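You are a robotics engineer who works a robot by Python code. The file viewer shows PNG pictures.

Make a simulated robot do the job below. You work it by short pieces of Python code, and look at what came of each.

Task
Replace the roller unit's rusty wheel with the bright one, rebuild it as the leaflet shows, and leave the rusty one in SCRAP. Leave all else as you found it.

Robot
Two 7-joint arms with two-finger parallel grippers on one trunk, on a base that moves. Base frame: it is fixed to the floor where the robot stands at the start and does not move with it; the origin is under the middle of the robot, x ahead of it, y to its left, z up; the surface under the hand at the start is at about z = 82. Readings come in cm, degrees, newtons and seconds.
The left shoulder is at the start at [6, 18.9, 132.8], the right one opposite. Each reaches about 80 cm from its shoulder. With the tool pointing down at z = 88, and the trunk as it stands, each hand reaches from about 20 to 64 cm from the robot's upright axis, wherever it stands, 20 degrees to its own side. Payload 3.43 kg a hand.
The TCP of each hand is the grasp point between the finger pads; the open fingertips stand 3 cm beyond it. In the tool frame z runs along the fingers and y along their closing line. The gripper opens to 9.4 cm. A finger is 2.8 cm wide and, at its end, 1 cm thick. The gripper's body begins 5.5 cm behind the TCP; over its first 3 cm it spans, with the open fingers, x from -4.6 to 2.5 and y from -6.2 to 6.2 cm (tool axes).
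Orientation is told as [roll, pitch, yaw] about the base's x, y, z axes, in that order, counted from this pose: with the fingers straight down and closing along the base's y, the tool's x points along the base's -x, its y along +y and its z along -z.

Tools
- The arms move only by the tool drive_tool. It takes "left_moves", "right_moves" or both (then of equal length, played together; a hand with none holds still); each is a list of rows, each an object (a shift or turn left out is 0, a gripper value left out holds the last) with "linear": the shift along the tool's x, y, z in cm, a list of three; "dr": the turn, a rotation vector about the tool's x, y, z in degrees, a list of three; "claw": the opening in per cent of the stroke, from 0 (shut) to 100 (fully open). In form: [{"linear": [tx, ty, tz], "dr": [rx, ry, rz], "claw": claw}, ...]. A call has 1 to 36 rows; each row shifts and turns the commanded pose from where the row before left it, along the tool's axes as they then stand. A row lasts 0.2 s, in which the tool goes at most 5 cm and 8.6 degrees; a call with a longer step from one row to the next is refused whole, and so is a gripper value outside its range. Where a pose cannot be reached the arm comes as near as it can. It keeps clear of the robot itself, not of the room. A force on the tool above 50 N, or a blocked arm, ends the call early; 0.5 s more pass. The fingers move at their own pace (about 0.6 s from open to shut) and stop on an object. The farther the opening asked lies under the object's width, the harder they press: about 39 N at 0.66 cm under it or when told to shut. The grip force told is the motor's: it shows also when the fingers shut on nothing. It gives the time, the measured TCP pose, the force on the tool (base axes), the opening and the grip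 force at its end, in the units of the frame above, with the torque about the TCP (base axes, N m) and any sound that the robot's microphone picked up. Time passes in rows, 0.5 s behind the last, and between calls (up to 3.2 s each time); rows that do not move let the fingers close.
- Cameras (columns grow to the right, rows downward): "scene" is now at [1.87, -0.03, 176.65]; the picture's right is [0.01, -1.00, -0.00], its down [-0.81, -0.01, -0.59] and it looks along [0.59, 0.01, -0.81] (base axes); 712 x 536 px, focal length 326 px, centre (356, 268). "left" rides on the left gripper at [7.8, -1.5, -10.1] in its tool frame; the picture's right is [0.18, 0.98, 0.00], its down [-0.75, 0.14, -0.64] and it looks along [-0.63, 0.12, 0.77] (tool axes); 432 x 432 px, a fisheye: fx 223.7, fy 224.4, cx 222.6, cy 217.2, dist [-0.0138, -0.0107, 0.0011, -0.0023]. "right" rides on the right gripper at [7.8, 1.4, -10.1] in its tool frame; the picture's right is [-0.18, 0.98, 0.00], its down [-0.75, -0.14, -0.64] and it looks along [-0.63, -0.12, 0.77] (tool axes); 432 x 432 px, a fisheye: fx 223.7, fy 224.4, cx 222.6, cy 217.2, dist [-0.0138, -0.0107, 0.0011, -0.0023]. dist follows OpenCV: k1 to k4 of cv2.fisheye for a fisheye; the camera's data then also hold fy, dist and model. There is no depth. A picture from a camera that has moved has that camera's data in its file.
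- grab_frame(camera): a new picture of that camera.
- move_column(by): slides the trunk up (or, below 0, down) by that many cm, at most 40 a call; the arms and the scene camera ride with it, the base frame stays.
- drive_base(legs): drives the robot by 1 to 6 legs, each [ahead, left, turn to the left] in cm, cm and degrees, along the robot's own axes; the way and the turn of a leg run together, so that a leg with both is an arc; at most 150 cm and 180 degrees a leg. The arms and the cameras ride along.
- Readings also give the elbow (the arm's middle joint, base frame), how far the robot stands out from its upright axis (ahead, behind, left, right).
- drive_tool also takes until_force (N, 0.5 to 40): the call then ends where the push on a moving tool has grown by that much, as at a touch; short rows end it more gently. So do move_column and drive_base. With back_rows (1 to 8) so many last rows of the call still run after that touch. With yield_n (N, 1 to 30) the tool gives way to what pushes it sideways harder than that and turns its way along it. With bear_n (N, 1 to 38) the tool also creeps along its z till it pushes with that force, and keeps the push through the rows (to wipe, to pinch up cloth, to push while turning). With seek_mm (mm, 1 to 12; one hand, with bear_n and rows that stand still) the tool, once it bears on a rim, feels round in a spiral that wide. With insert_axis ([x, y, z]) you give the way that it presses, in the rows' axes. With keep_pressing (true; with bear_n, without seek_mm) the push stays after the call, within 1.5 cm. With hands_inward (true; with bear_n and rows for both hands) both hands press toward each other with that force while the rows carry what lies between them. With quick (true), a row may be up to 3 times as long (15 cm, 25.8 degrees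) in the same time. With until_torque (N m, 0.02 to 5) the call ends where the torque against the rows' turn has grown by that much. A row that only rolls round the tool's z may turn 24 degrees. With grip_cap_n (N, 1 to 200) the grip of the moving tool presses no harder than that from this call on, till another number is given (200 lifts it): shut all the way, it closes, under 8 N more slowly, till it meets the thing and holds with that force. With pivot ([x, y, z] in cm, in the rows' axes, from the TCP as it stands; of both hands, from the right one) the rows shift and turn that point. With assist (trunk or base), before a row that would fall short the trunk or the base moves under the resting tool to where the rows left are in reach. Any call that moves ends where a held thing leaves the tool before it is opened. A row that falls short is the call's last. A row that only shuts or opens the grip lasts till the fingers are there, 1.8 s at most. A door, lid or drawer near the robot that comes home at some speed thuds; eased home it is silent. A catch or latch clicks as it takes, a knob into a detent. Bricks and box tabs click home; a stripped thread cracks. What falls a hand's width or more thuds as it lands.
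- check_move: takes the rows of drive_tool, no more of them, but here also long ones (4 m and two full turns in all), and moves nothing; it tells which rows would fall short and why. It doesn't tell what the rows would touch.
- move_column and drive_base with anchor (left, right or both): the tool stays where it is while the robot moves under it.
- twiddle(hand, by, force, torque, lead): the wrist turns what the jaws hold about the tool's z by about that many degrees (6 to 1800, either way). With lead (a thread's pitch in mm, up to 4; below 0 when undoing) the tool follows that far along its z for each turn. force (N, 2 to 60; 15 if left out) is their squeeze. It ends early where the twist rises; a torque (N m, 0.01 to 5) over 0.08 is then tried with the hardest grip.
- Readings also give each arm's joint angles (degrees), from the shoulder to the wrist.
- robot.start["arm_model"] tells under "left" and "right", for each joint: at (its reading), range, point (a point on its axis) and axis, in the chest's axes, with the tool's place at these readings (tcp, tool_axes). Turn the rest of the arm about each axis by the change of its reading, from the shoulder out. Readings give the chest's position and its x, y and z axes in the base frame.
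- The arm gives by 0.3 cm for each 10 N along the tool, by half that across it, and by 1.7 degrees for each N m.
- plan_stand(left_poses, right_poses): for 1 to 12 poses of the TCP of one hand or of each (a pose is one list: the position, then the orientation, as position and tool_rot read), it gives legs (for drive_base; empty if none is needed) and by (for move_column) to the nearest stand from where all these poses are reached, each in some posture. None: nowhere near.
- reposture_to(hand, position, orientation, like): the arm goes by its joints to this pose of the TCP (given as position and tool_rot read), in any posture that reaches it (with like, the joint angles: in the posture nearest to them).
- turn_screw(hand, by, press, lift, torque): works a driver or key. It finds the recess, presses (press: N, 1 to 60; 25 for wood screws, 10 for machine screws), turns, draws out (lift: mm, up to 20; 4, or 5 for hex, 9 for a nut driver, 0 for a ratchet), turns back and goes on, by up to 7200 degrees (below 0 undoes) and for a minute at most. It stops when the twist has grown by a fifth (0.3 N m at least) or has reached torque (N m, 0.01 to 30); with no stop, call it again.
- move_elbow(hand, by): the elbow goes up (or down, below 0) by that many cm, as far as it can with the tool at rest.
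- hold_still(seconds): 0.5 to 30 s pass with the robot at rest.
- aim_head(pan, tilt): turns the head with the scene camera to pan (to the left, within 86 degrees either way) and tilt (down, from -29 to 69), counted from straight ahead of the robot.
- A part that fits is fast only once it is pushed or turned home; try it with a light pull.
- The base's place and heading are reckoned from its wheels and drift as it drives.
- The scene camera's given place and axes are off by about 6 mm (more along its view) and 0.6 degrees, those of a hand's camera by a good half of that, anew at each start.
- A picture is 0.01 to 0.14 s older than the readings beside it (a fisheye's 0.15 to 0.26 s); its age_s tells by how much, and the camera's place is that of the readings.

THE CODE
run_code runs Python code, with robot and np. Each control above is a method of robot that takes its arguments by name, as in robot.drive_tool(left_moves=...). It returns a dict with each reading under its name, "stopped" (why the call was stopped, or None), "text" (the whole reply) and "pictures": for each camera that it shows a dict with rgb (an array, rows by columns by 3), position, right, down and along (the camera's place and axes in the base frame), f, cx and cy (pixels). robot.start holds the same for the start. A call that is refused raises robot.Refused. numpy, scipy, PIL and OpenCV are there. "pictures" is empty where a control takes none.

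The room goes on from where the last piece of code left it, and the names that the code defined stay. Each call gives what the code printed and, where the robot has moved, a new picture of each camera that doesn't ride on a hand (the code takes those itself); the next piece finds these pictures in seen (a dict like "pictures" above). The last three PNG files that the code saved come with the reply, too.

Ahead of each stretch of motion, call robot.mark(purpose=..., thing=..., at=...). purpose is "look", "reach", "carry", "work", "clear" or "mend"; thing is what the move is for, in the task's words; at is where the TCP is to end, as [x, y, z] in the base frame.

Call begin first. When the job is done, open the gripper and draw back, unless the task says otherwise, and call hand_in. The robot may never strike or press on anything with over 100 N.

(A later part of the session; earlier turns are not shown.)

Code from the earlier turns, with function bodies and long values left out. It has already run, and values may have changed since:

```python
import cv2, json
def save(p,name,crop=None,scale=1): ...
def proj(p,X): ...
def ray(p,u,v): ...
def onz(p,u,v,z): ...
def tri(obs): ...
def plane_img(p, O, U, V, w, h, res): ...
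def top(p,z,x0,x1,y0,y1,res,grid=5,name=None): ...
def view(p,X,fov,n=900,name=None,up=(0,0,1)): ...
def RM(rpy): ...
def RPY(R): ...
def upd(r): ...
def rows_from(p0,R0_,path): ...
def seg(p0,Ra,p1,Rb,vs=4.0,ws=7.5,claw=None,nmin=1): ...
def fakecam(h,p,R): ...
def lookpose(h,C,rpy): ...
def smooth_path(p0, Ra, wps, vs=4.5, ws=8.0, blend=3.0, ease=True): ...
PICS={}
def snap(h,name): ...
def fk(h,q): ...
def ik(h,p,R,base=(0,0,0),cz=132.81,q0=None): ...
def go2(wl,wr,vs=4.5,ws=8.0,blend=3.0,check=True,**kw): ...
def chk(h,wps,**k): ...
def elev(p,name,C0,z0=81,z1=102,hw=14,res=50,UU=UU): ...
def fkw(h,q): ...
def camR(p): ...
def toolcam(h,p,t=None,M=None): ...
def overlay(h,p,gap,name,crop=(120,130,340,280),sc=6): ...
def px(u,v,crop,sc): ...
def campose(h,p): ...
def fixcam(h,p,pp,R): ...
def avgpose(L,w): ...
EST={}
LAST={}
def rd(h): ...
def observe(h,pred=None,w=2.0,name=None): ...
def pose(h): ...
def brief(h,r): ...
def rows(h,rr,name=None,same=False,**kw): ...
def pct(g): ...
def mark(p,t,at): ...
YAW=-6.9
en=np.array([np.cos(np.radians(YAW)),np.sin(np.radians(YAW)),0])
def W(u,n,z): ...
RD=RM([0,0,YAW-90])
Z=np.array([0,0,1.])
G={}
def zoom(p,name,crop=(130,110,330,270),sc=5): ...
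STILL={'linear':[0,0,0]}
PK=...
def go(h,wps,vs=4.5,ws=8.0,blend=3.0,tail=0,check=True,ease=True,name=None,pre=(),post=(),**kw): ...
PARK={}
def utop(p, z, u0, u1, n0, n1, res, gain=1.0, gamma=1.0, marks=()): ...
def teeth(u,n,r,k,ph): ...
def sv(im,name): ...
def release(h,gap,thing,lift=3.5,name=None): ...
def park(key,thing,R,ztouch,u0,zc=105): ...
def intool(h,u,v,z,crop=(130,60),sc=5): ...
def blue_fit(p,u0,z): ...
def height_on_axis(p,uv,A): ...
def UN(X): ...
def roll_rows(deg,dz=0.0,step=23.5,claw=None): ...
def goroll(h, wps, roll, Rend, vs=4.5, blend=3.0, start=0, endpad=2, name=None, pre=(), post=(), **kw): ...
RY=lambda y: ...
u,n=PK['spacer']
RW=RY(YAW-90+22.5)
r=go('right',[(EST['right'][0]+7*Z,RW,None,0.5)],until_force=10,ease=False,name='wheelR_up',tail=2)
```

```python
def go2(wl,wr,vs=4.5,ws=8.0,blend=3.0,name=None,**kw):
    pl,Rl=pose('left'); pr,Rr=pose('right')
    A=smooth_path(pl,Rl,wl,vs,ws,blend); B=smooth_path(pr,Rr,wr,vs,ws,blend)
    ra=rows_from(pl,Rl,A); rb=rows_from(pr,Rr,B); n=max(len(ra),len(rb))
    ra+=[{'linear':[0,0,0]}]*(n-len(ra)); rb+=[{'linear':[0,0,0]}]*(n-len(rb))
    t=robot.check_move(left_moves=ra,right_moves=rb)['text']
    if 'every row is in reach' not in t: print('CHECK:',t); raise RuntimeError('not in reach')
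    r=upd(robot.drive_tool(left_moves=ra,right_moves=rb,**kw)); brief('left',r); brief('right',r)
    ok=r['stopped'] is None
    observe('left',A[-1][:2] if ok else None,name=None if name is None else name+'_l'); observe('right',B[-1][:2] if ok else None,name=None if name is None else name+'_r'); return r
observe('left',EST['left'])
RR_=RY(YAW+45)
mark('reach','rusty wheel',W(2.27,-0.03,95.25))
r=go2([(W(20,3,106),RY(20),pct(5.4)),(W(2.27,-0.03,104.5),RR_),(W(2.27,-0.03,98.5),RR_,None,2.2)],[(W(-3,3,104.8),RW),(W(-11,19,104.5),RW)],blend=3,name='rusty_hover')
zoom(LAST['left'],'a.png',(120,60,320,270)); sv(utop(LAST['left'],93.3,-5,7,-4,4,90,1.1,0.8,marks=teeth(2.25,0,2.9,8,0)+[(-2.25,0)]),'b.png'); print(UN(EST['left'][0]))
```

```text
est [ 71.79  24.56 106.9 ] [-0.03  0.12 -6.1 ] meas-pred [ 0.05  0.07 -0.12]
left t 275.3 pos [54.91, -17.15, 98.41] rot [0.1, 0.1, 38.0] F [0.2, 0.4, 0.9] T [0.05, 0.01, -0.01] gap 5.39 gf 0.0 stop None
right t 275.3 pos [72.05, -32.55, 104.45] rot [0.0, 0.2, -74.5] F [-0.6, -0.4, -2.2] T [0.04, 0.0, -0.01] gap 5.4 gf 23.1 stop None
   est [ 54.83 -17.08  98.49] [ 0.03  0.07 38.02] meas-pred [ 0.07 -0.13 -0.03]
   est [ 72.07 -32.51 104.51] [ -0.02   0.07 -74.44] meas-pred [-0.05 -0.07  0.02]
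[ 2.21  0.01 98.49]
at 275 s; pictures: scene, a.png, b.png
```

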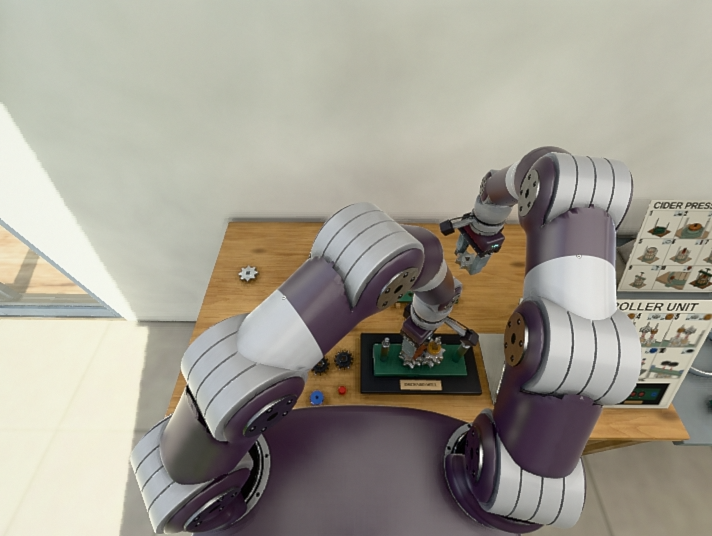

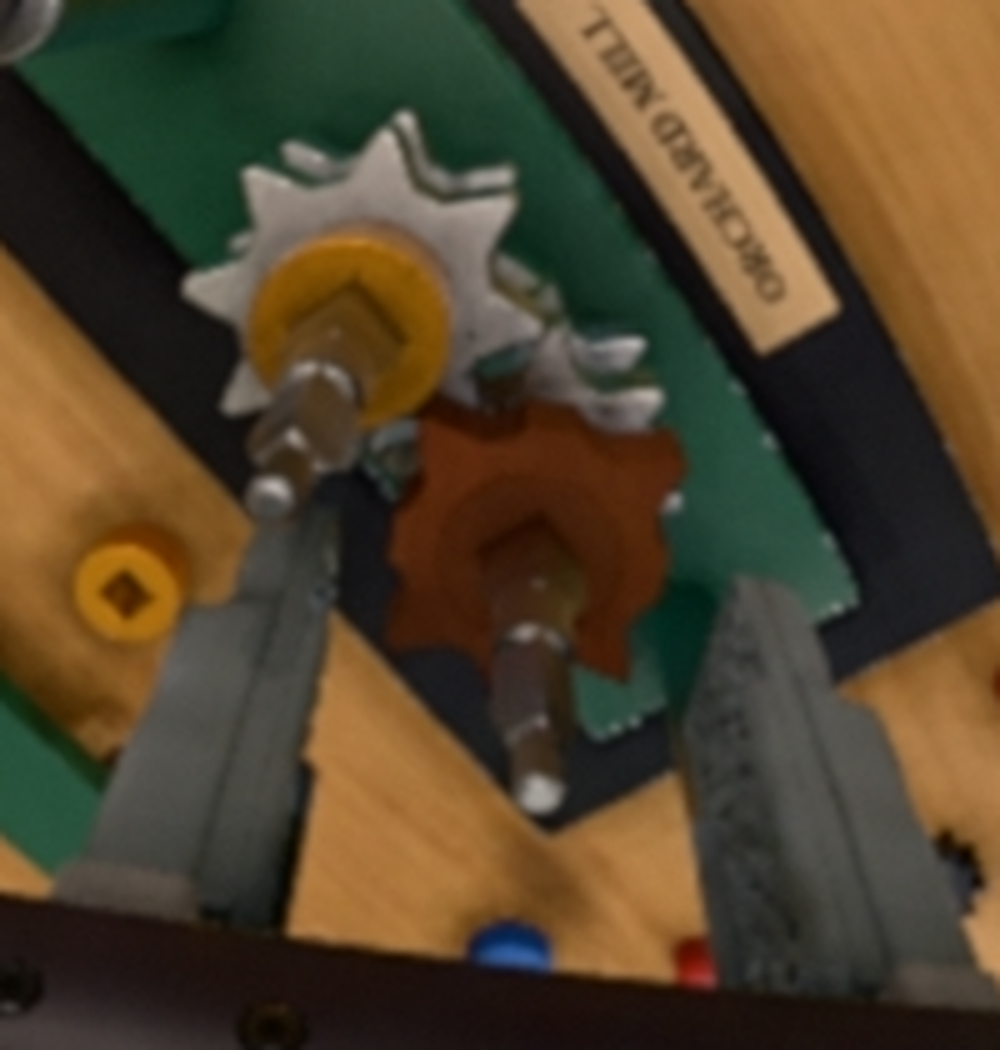

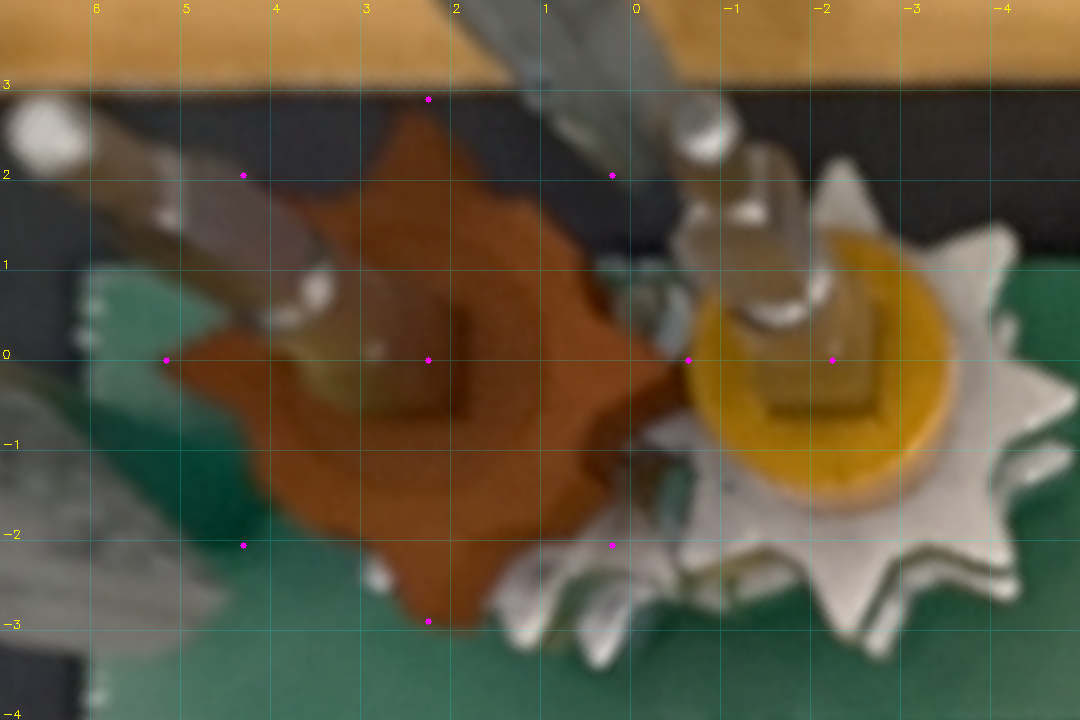

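```python
G['rusty']=W(2.37,0.0,95.25)
r=go('left',[(G['rusty']+2.5*Z,RR_,None,0.5),(G['rusty'],RR_,None,0.5)],until_force=5,ease=False,name='rusty_pre')
assert r['stopped'] is None
zoom(LAST['left'],'a.png',(120,60,320,270)); print(UN(EST['left'][0]))
r=rows('left',[{'claw':0},STILL,STILL],grip_cap_n=30,name='rusty_grip',same=True)
G['rusty_m']=EST['left']; print(UN(EST['left'][0]))
zoom(LAST['left'],'b.png',(120,60,320,270)); sv(utop(LAST['left'],93.3,-5,7,-4,4,90,1.1,0.8,marks=teeth(2.25,0,2.9,8,0)+[(-2.25,0)]),'c.png')
```

```text
left t 277.2 pos [54.96, -17.0, 95.19] rot [0.1, 0.1, 38.0] F [0.0, -0.5, 0.0] T [0.0, 0.01, 0.03] gap 5.39 gf 0.1 stop None
   est [ 54.9  -16.92  95.26] [ 0.02  0.04 38.09] meas-pred [ 0.12 -0.01  0.02]
[ 2.37  0.06 95.26]
left t 278.4 pos [54.93, -16.97, 95.19] rot [0.1, 0.0, 38.4] F [-1.2, 0.3, 0.2] T [0.02, 0.02, -0.02] gap 4.34 gf 27.5 stop None
   > left_mean force: [-0.2, 0.31, 0.25]
   > right_mean force: [-0.3, -0.04, -1.92]
   est [ 54.91 -16.93  95.27] [ 0.05  0.01 38.22] meas-pred [ 0.03 -0.02  0.02]
[ 2.37  0.08 95.27]
at 278 s; pictures: scene, a.png, b.png, c.png
```

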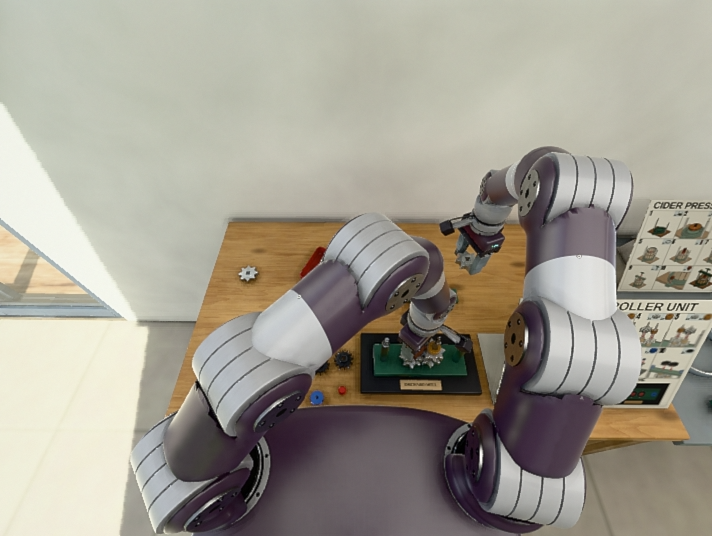

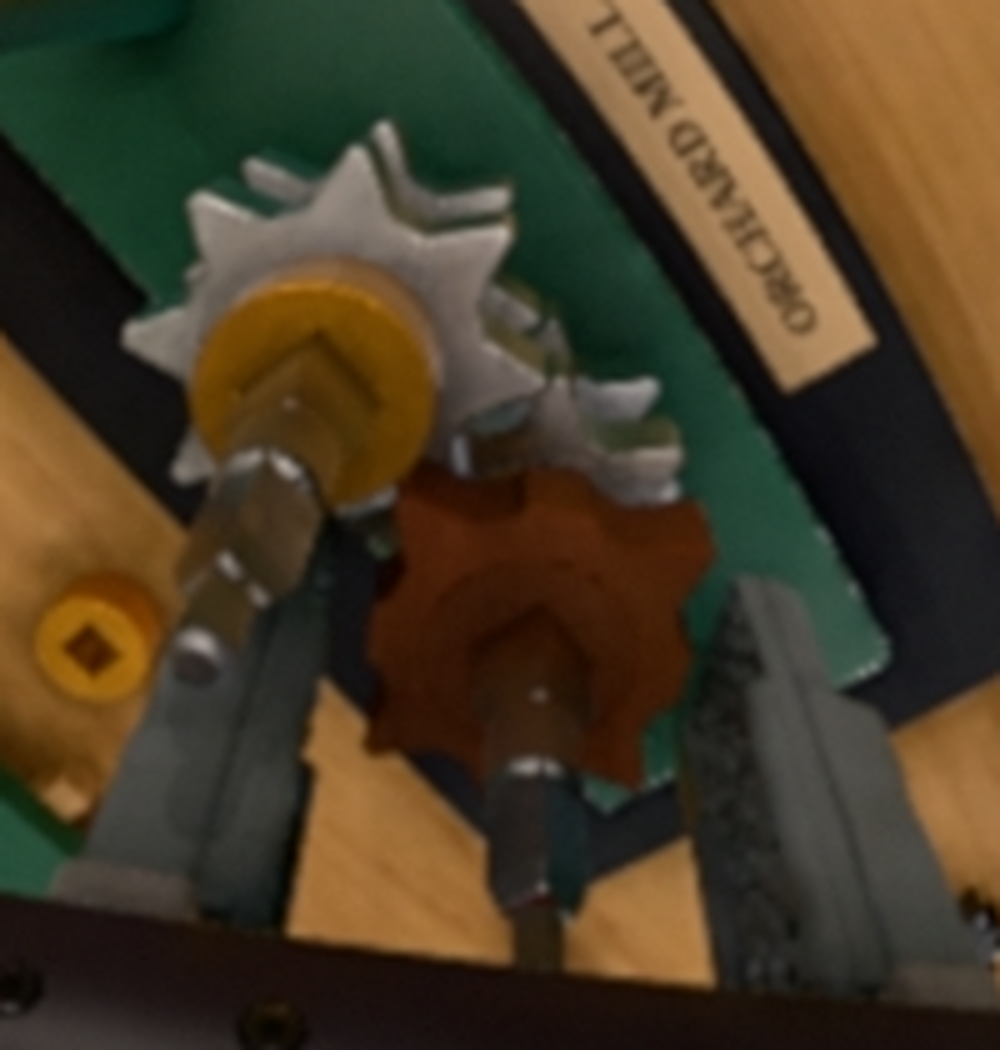

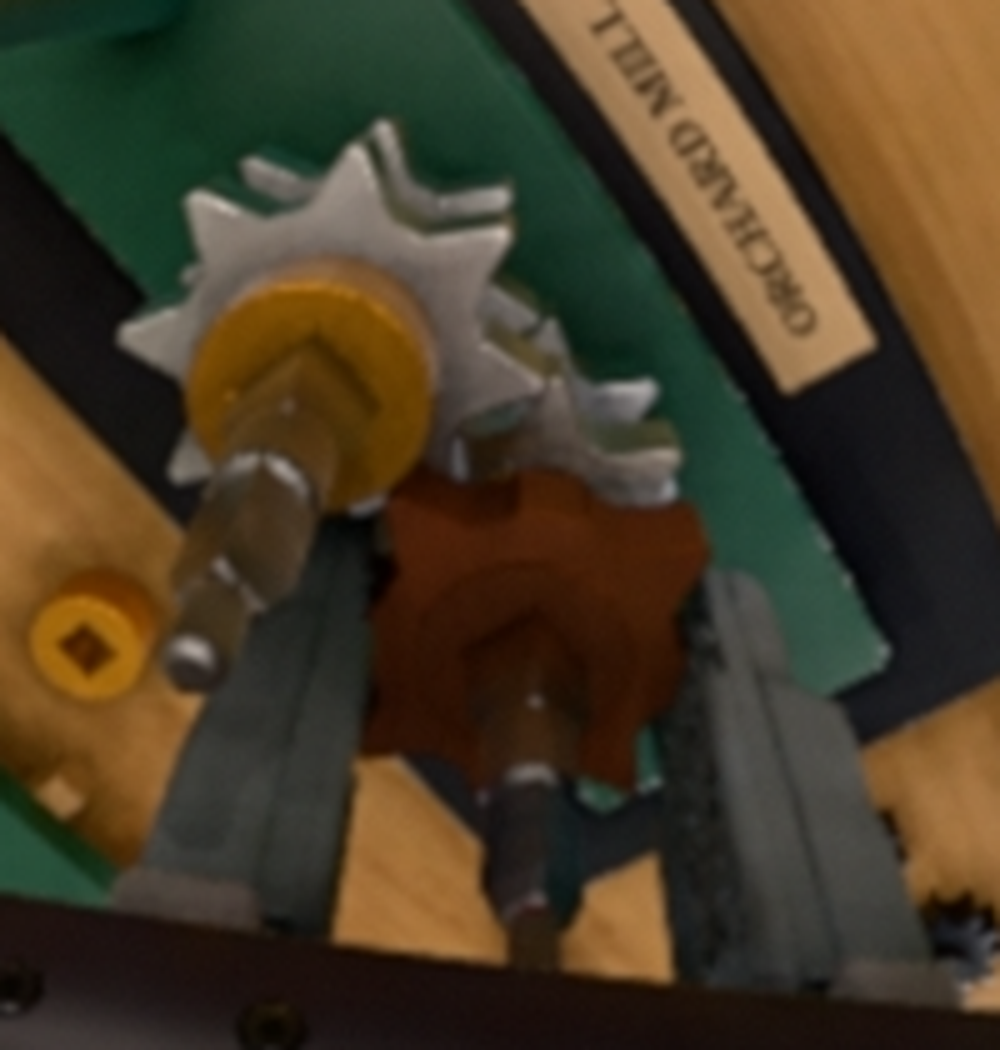

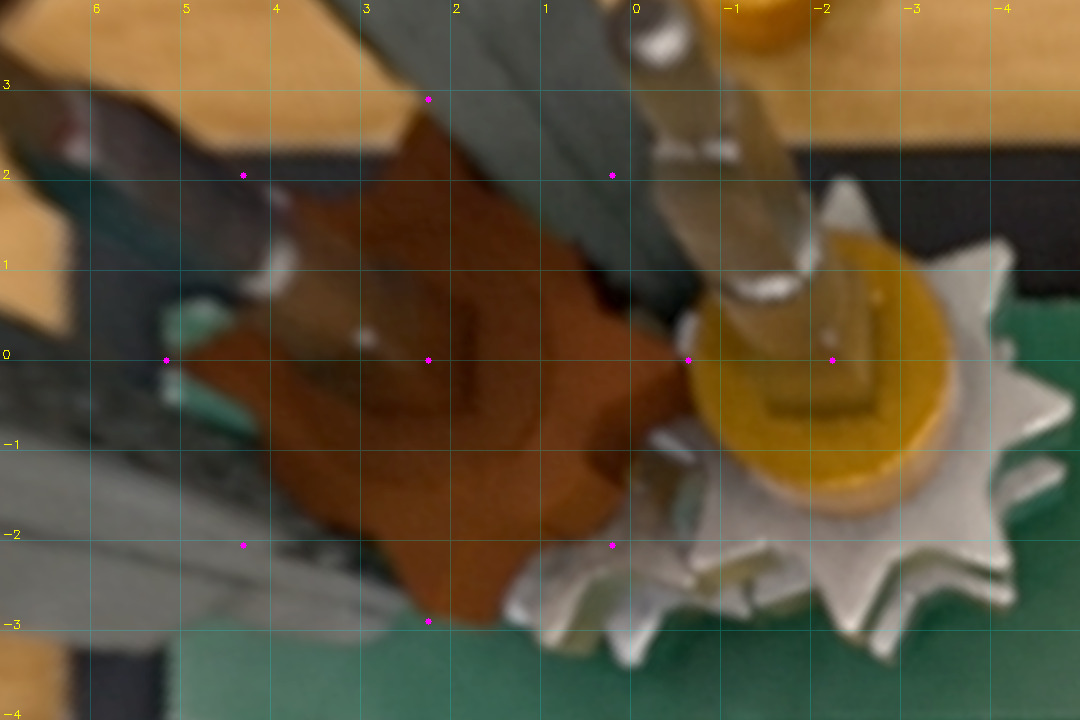

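```python
mark('work','rusty wheel',G['rusty']+8.7*Z)
r=go('left',[(EST['left'][0]+8.7*Z,RR_,None,0.5)],until_force=14,ease=False,name='rusty_up',tail=2)
zoom(LAST['left'],'a.png',(120,60,320,270))
top(PICS['s7'],84.5,70,98,-16,14,32,grid=2,name='b.png')
top(PICS['l107'],84.5,70,98,-16,14,32,grid=2,name='c.png')
print(onz(seen['scene'],248,273,83.6))
```

```text
left t 282.6 pos [54.97, -17.03, 103.88] rot [0.1, -0.1, 38.4] F [1.0, 0.6, -1.8] T [0.0, 0.0, 0.03] gap 4.34 gf 26.5 stop None
   > left_mean force: [0.05, -0.15, -1.53]
   > right_mean force: [-0.33, -0.17, -1.82]
   est [ 54.96 -16.97 103.94] [ 0.04 -0.05 38.25] meas-pred [ 0.09 -0.08 -0.05]
[87.09 27.66 83.6 ]
at 283 s; pictures: scene, a.png, b.png, c.png
```

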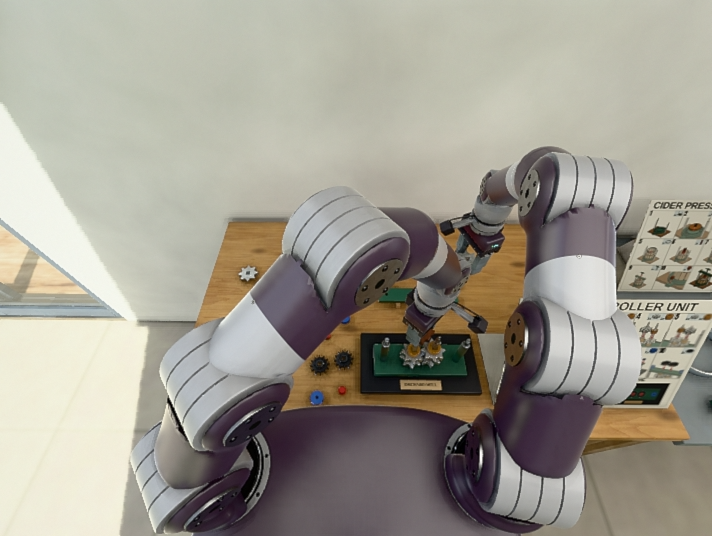

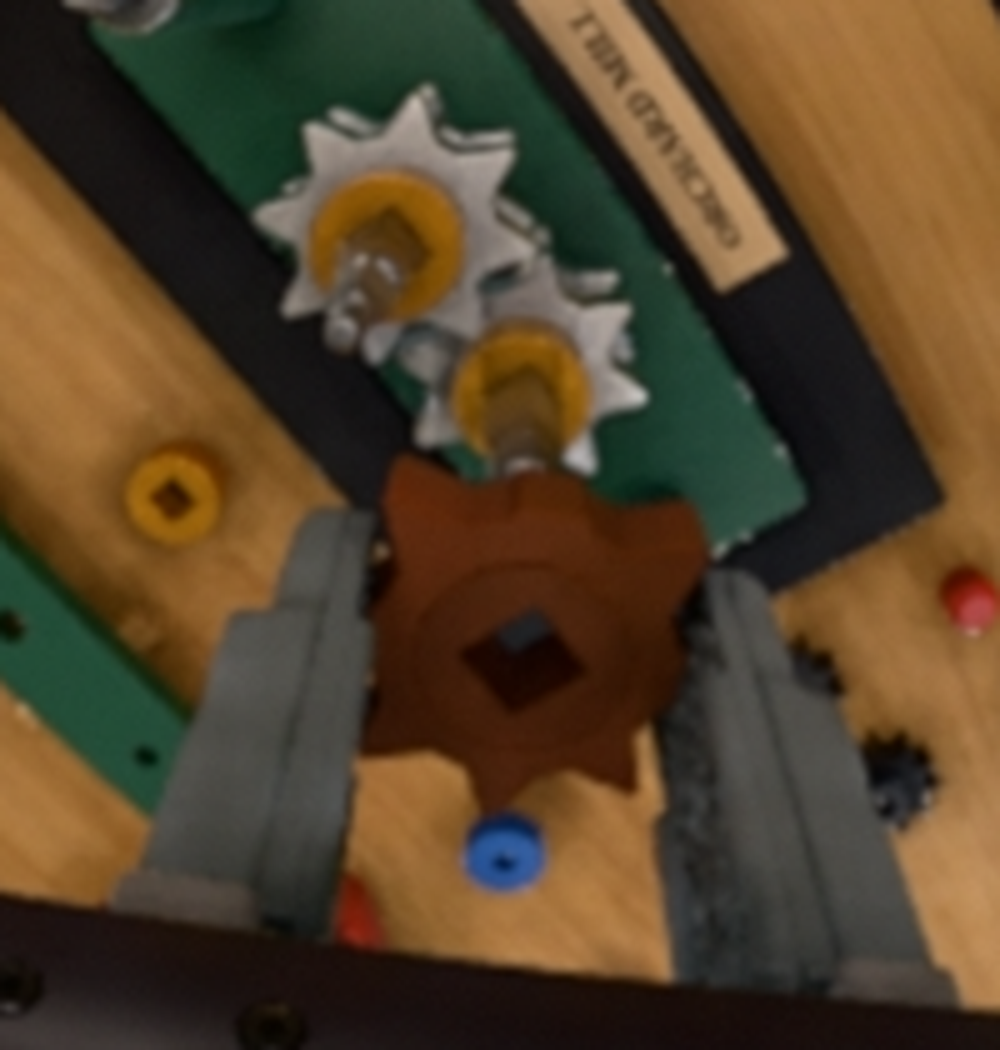

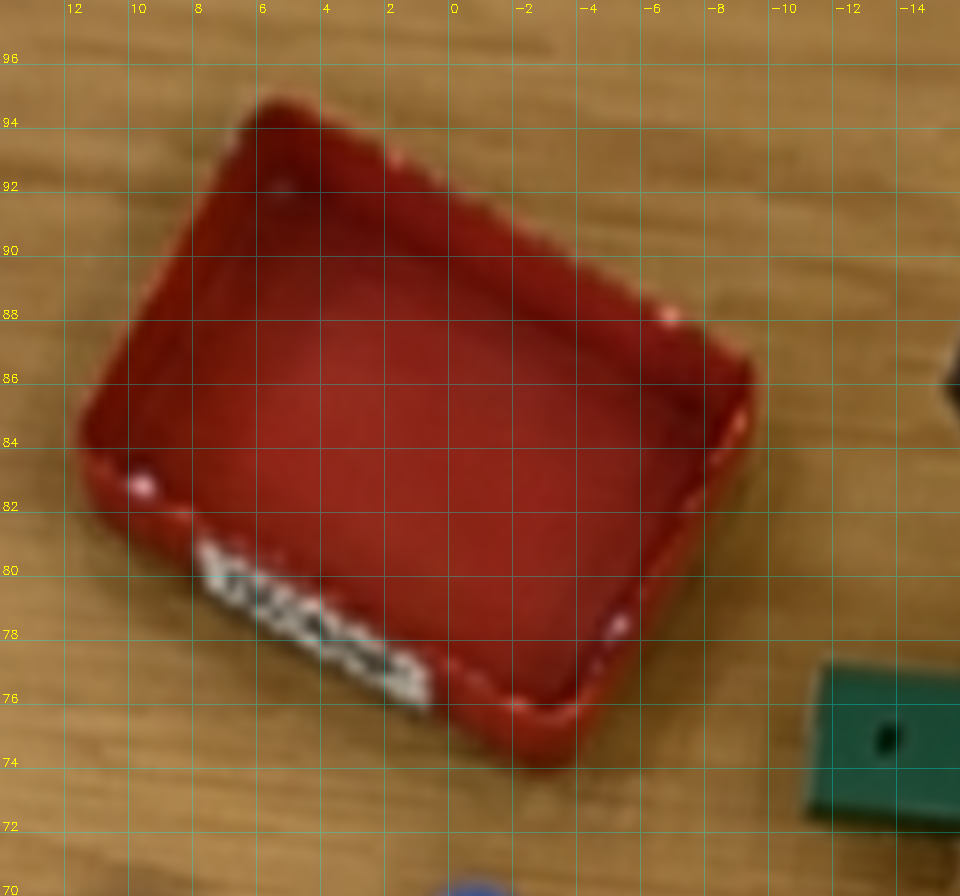

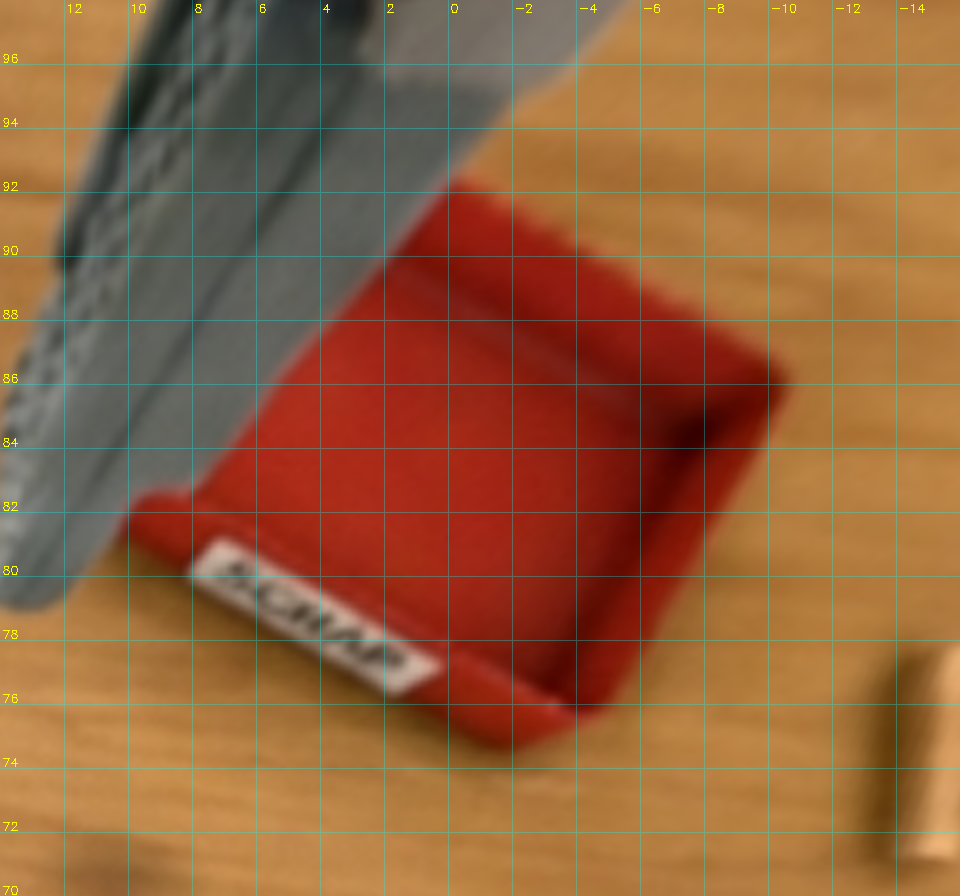

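```python
TR=np.array([84.6,1.3,0]); RT_=RY(45)
mark('carry','rusty wheel',TR+85.7*Z)
r=go('left',[(W(3.5,1.5,104.8),RR_),(TR+[-5,-3,101],RT_),(TR+94*Z,RT_),(TR+86.9*Z,RT_,None,3.0)],blend=4)
zoom(LAST['left'],'a.png',(90,30,350,270),4)
r=go('left',[(TR+84.8*Z,RT_,None,0.25)],until_force=3,ease=False,name='rusty_down')
zoom(LAST['left'],'b.png',(90,30,350,270),4)
```

```text
left t 285.5 pos [84.63, 1.31, 86.94] rot [0.1, 0.1, 44.7] F [0.6, 0.1, -1.1] T [0.0, 0.02, 0.0] gap 4.34 gf 27.0 stop None
   est [84.65  1.27 86.98] [ 0.01  0.02 44.86] meas-pred [ 0.11 -0.07  0.15]
left t 287.5 pos [84.72, 1.21, 85.81] rot [0.1, 0.1, 44.7] F [-0.9, -0.9, -1.2] T [-0.01, 0.01, 0.03] gap 4.34 gf 26.6 stop stopped in row 7 (left hand): the force on the tool changed by as much as was asked; the commanded pose now lies on the row's line, as far along as the tool got
   > stopped in row 7 (left hand): the force on the tool changed by as much as was asked; the commanded pose now lies on the row's line, as far along as the tool got
   est [84.71  1.18 85.78] [ 0.06  0.03 44.69] meas-pred None
at 287 s; pictures: scene, a.png, b.png
```

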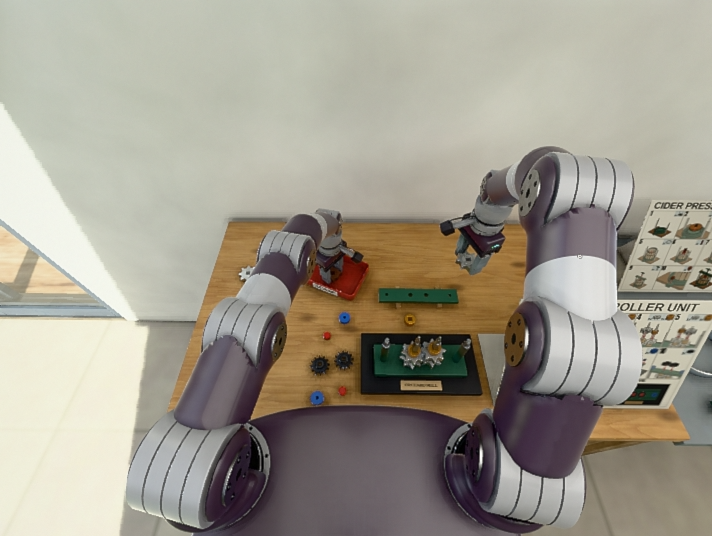

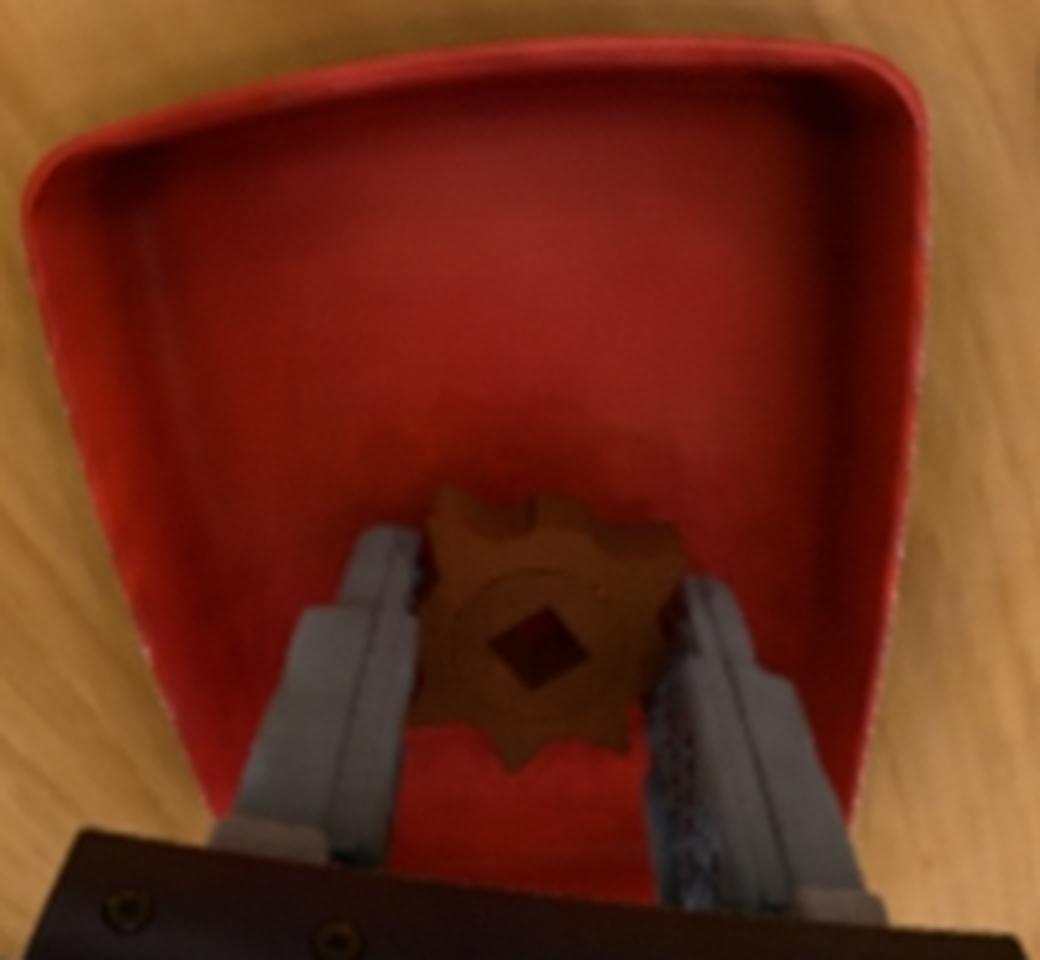

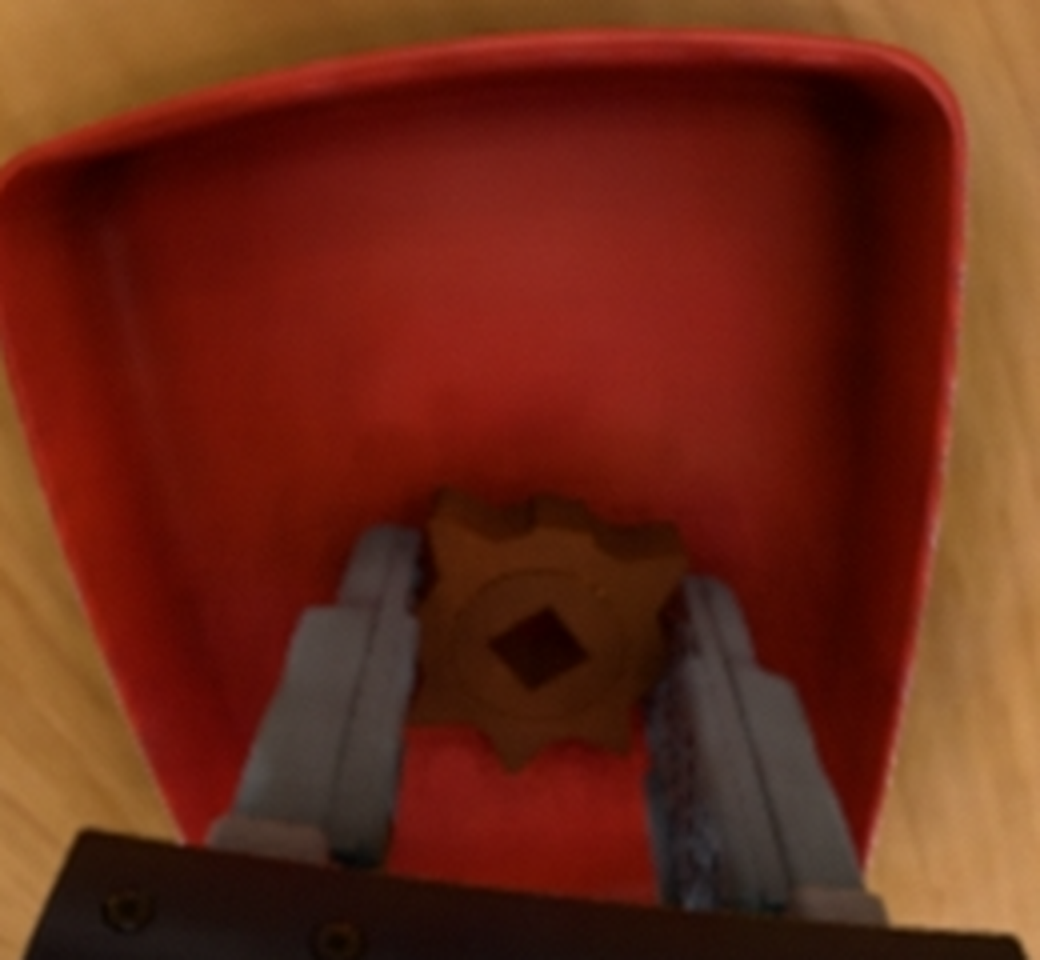

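```python
release('left',5.5,'rusty wheel',lift=5,name='rusty_left')
zoom(LAST['left'],'a.png',(90,30,350,270),4)
BW=np.array([87.2,27.3,0]); RB_=RY(68.5)
mark('reach','bright wheel',BW+85.45*Z)
r=go('left',[(TR+[0.3,3,93.5],RY(48),pct(7.2)),(BW+[-0.3,-2,92.5],RB_),(BW+88.6*Z,RB_,None,2.5)],blend=3,name='bright_hover')
zoom(LAST['left'],'b.png',(120,60,320,270)); top(LAST['left'],83.6,83,91.5,23,31.5,100,grid=1,name='c.png'); print(r['left_joint angles'])
```

```text
left t 288.7 pos [84.5, 1.24, 90.82] rot [0.1, 0.1, 44.7] F [0.0, 0.6, 0.5] T [0.01, 0.02, -0.01] gap 5.56 gf 0.1 stop None
   est [84.61  1.21 90.77] [ 0.06  0.04 44.69] meas-pred [-0.21  0.05 -0.03]
left t 291.6 pos [87.11, 27.34, 88.59] rot [-0.3, 0.0, 68.4] F [-0.3, 0.9, 0.3] T [0.0, 0.01, 0.01] gap 7.24 gf 0.0 stop None
   est [87.15 27.33 88.62] [-0.15 -0.04 68.44] meas-pred [-0.1   0.07  0.04]
[15.4, 81.0, 3.2, 43.8, 0.1, 51.6, 59.0]
at 292 s; pictures: scene, a.png, b.png, c.png
```

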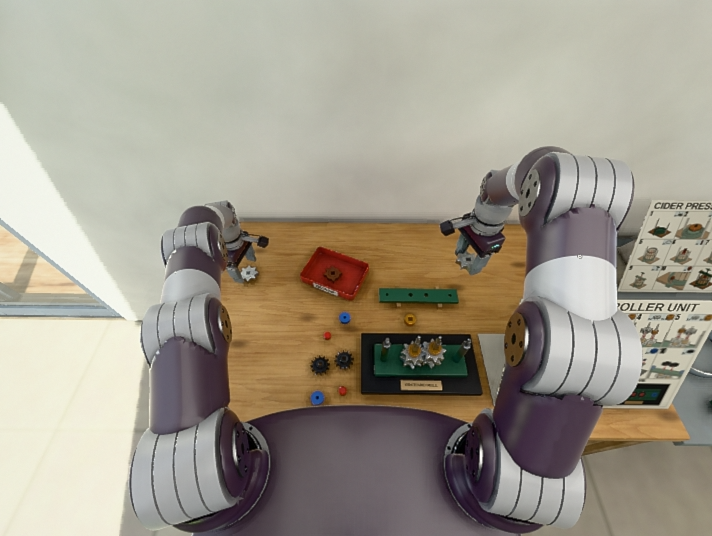

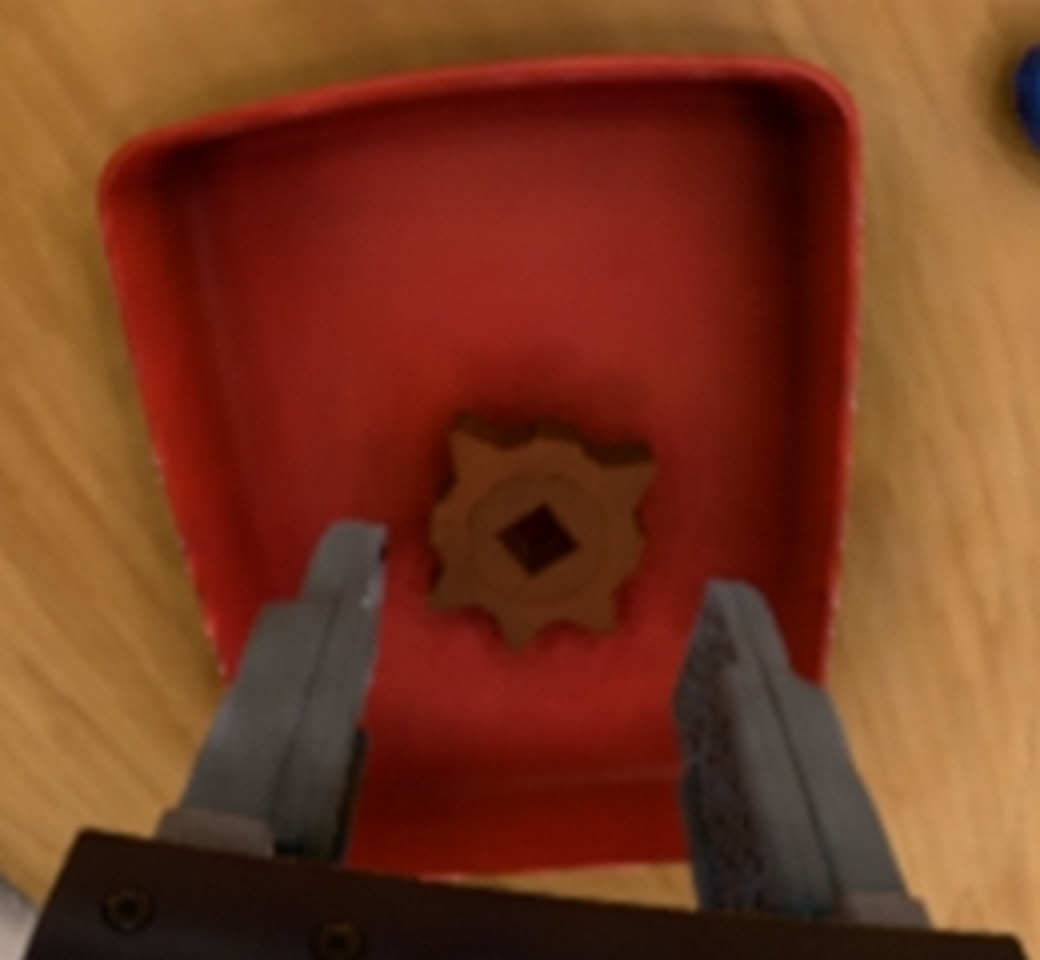

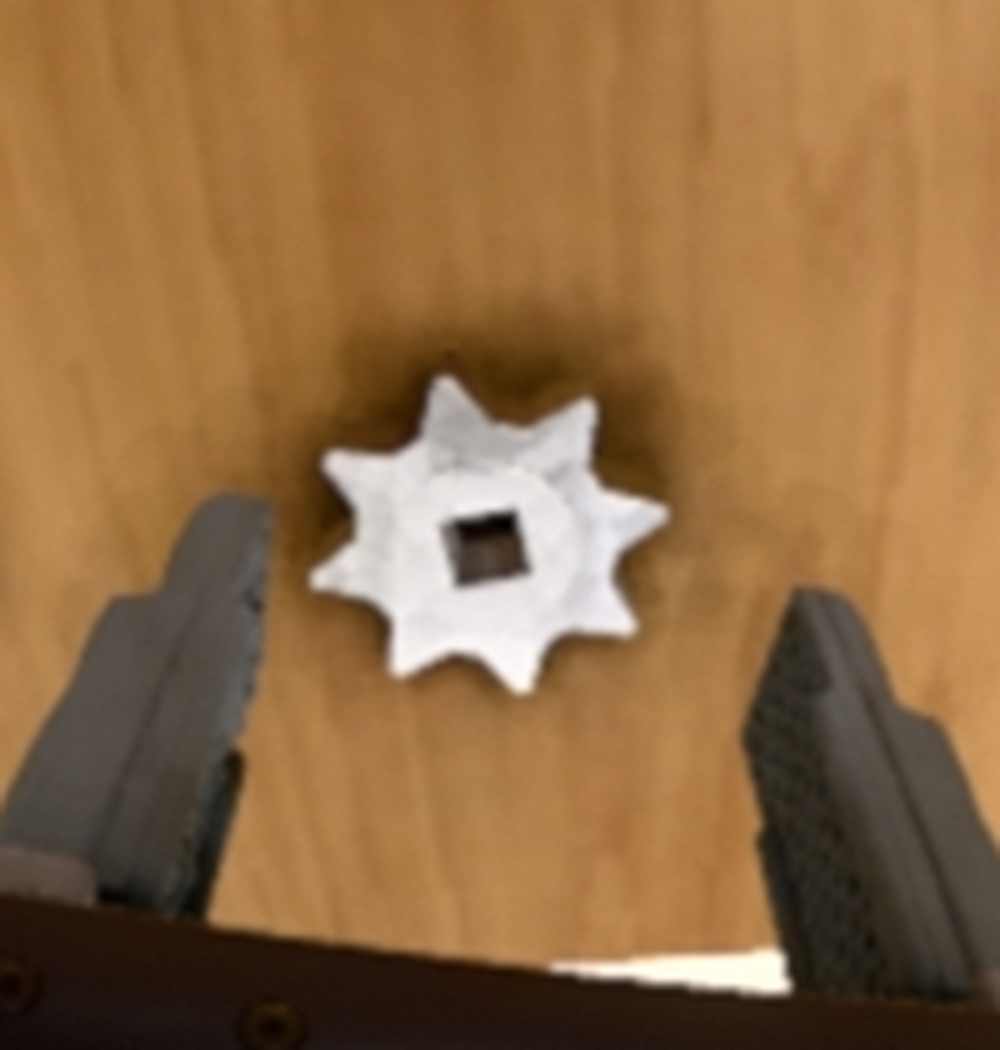

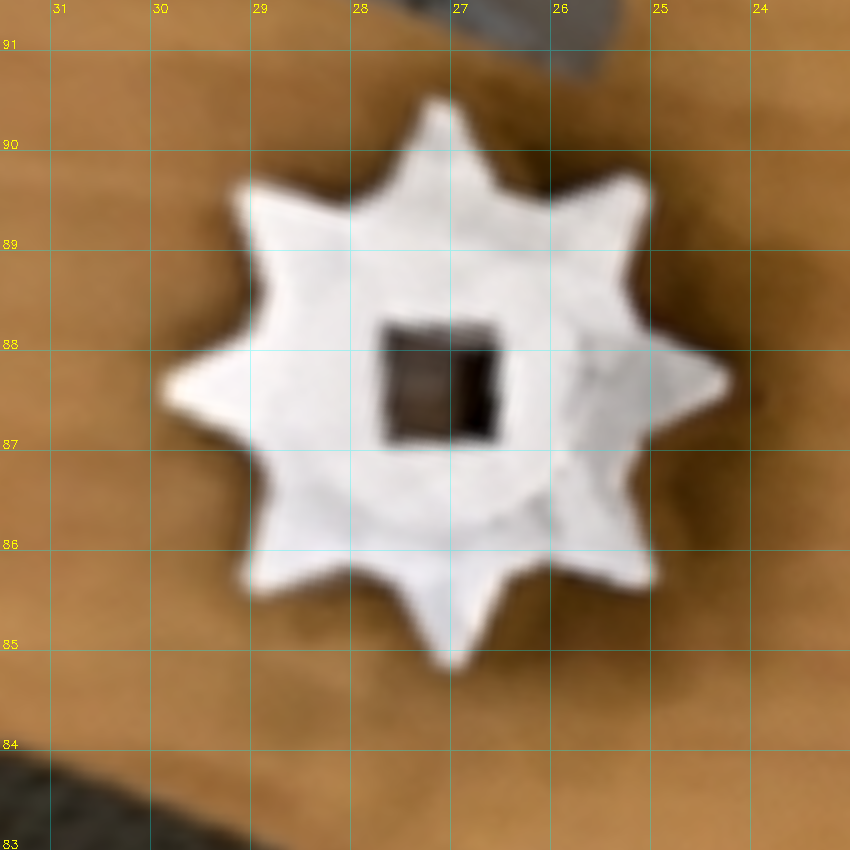

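```python
BW=np.array([87.66,27.05,0]); RB_=RY(68.6)
r=go('left',[(BW+87*Z,RB_,None,1.5),(BW+85.45*Z,RB_,None,1.2)],post=[STILL,{'claw':0},STILL,STILL],grip_cap_n=30,name='bright_grip')
zoom(LAST['left'],'a.png',(120,60,320,270))
def tooltop(h,p,z,res=100,hw=4,gain=1,gamma=1):
    c=toolcam(h,p); im=plane_img(c,[hw,-hw,z],[0,1,0],[-1,0,0],2*hw,2*hw,res).astype(float)
    im=np.clip(255*(im*gain/255)**gamma,0,255).astype(np.uint8).copy(); ov=im.copy()
    for k in range(2*hw+1):
        cv2.line(ov,(0,k*res),(2*hw*res,k*res),(0,255,255),1); cv2.line(ov,(k*res,0),(k*res,2*hw*res),(0,255,255),1)
    return cv2.addWeighted(im,0.75,ov,0.25,0)
sv(np.hstack([tooltop('left',PICS['rusty_up'],1.85,80),tooltop('left',LAST['left'],1.85,80)]),'b.png')
```

```text
left t 294.2 pos [87.44, 26.98, 85.44] rot [0.2, 0.1, 69.0] F [-0.5, 0.1, 1.1] T [0.02, 0.1, 0.03] gap 5.38 gf 26.8 stop None
   > left_mean force: [-0.02, -0.15, 0.7]
   > right_mean force: [0.12, 0.13, -1.65]
   est [87.59 27.   85.46] [ 0.09  0.05 68.78] meas-pred [-0.14 -0.1   0.02]
at 294 s; pictures: scene, a.png, b.png
```

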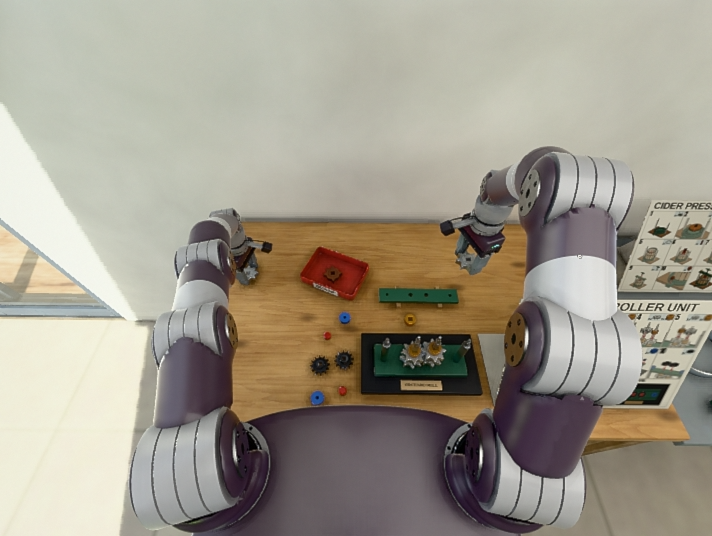

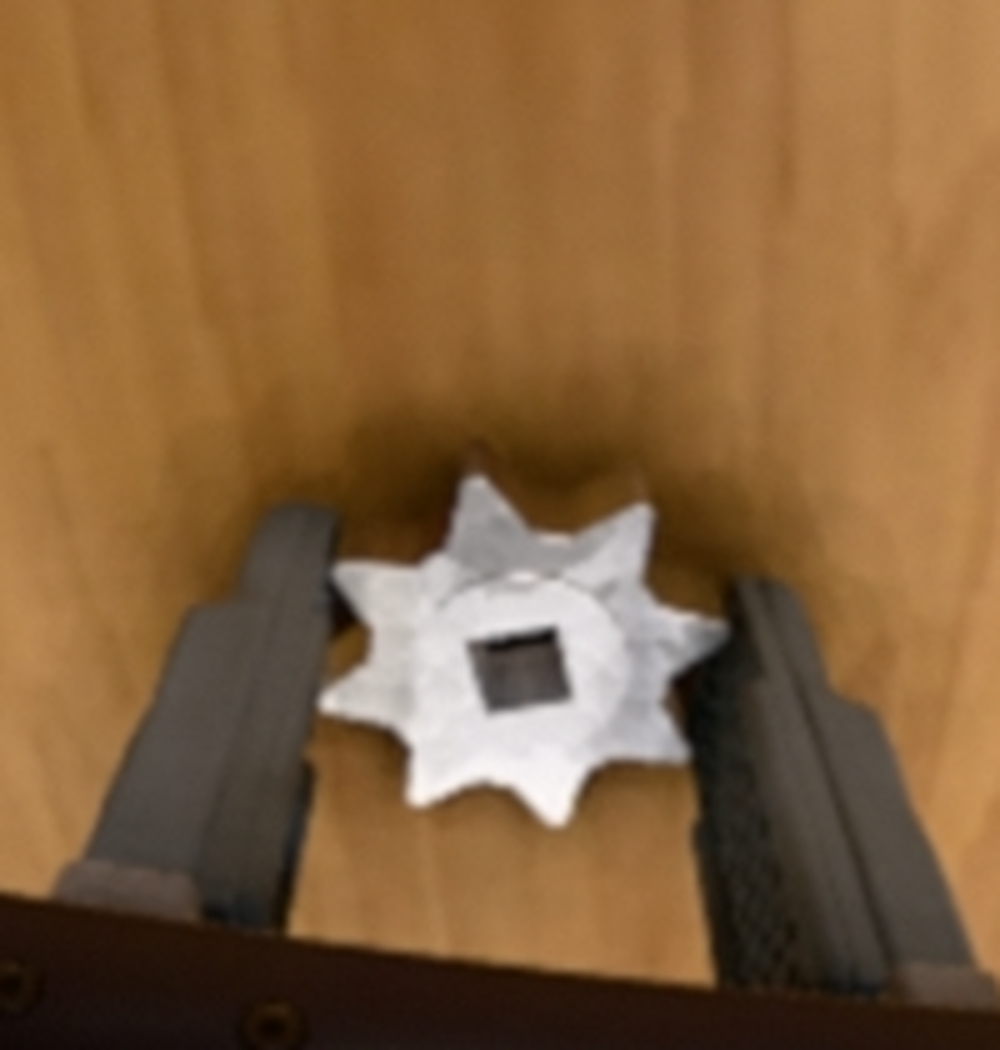

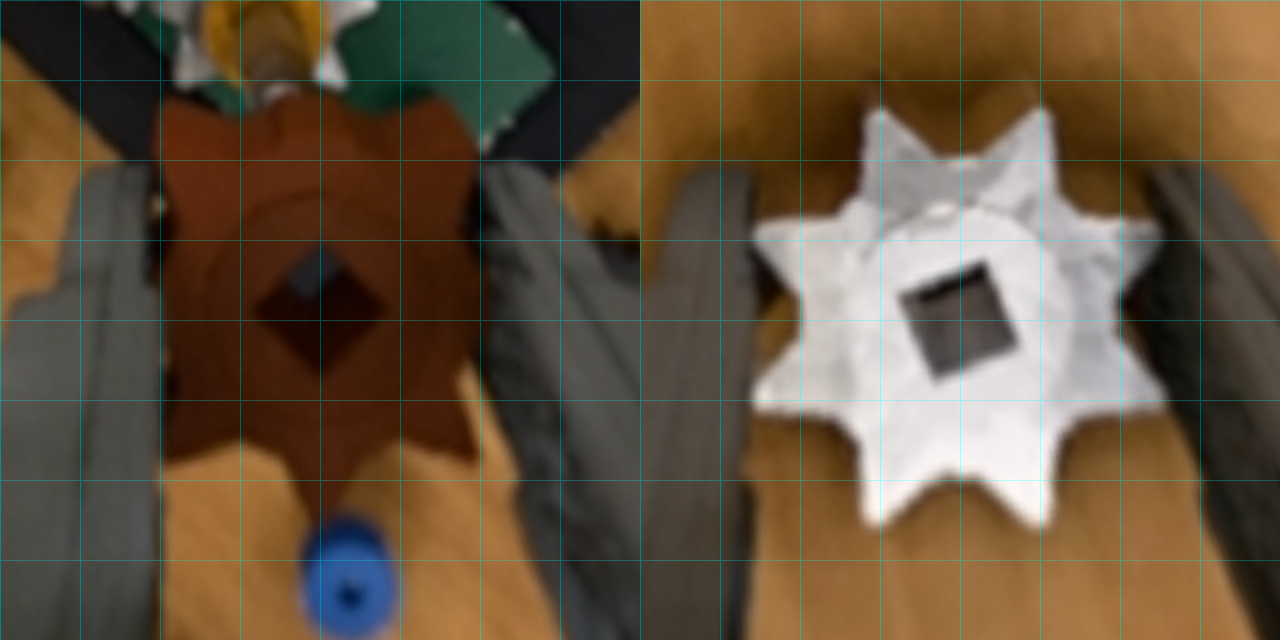

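```python
SH=np.array([54.82,-17.03,0]); RI=RY(60.7)
mark('carry','bright wheel',SH+95.25*Z)
r=go('left',[(BW+[-1,-1,95],RB_),(SH+[8,12,105],RI),(SH+[0,0,105],RI,None,3.5),(SH+103.6*Z,RI,None,1.5)],blend=4,name='bright_over')
zoom(LAST['left'],'a.png',(120,60,320,270)); print(UN(EST['left'][0]))
sv(utop(LAST['left'],93.3,-6,7,-4,4,90,marks=teeth(-2.25,0,1.5,12,0)),'b.png'); sv(utop(PICS['rusty_up'],93.3,-6,7,-4,4,90,marks=teeth(-2.25,0,1.5,12,0)),'c.png')
```

```text
left t 298.8 pos [54.95, -17.27, 103.47] rot [-0.2, 0.1, 61.0] F [-0.2, 0.2, -1.4] T [-0.02, 0.02, 0.04] gap 5.38 gf 27.5 stop None
   est [ 54.86 -17.11 103.51] [-0.07  0.04 60.84] meas-pred [ 0.07 -0.16 -0.17]
[  2.18   0.04 103.51]
at 299 s; pictures: scene, a.png, b.png, c.png
```

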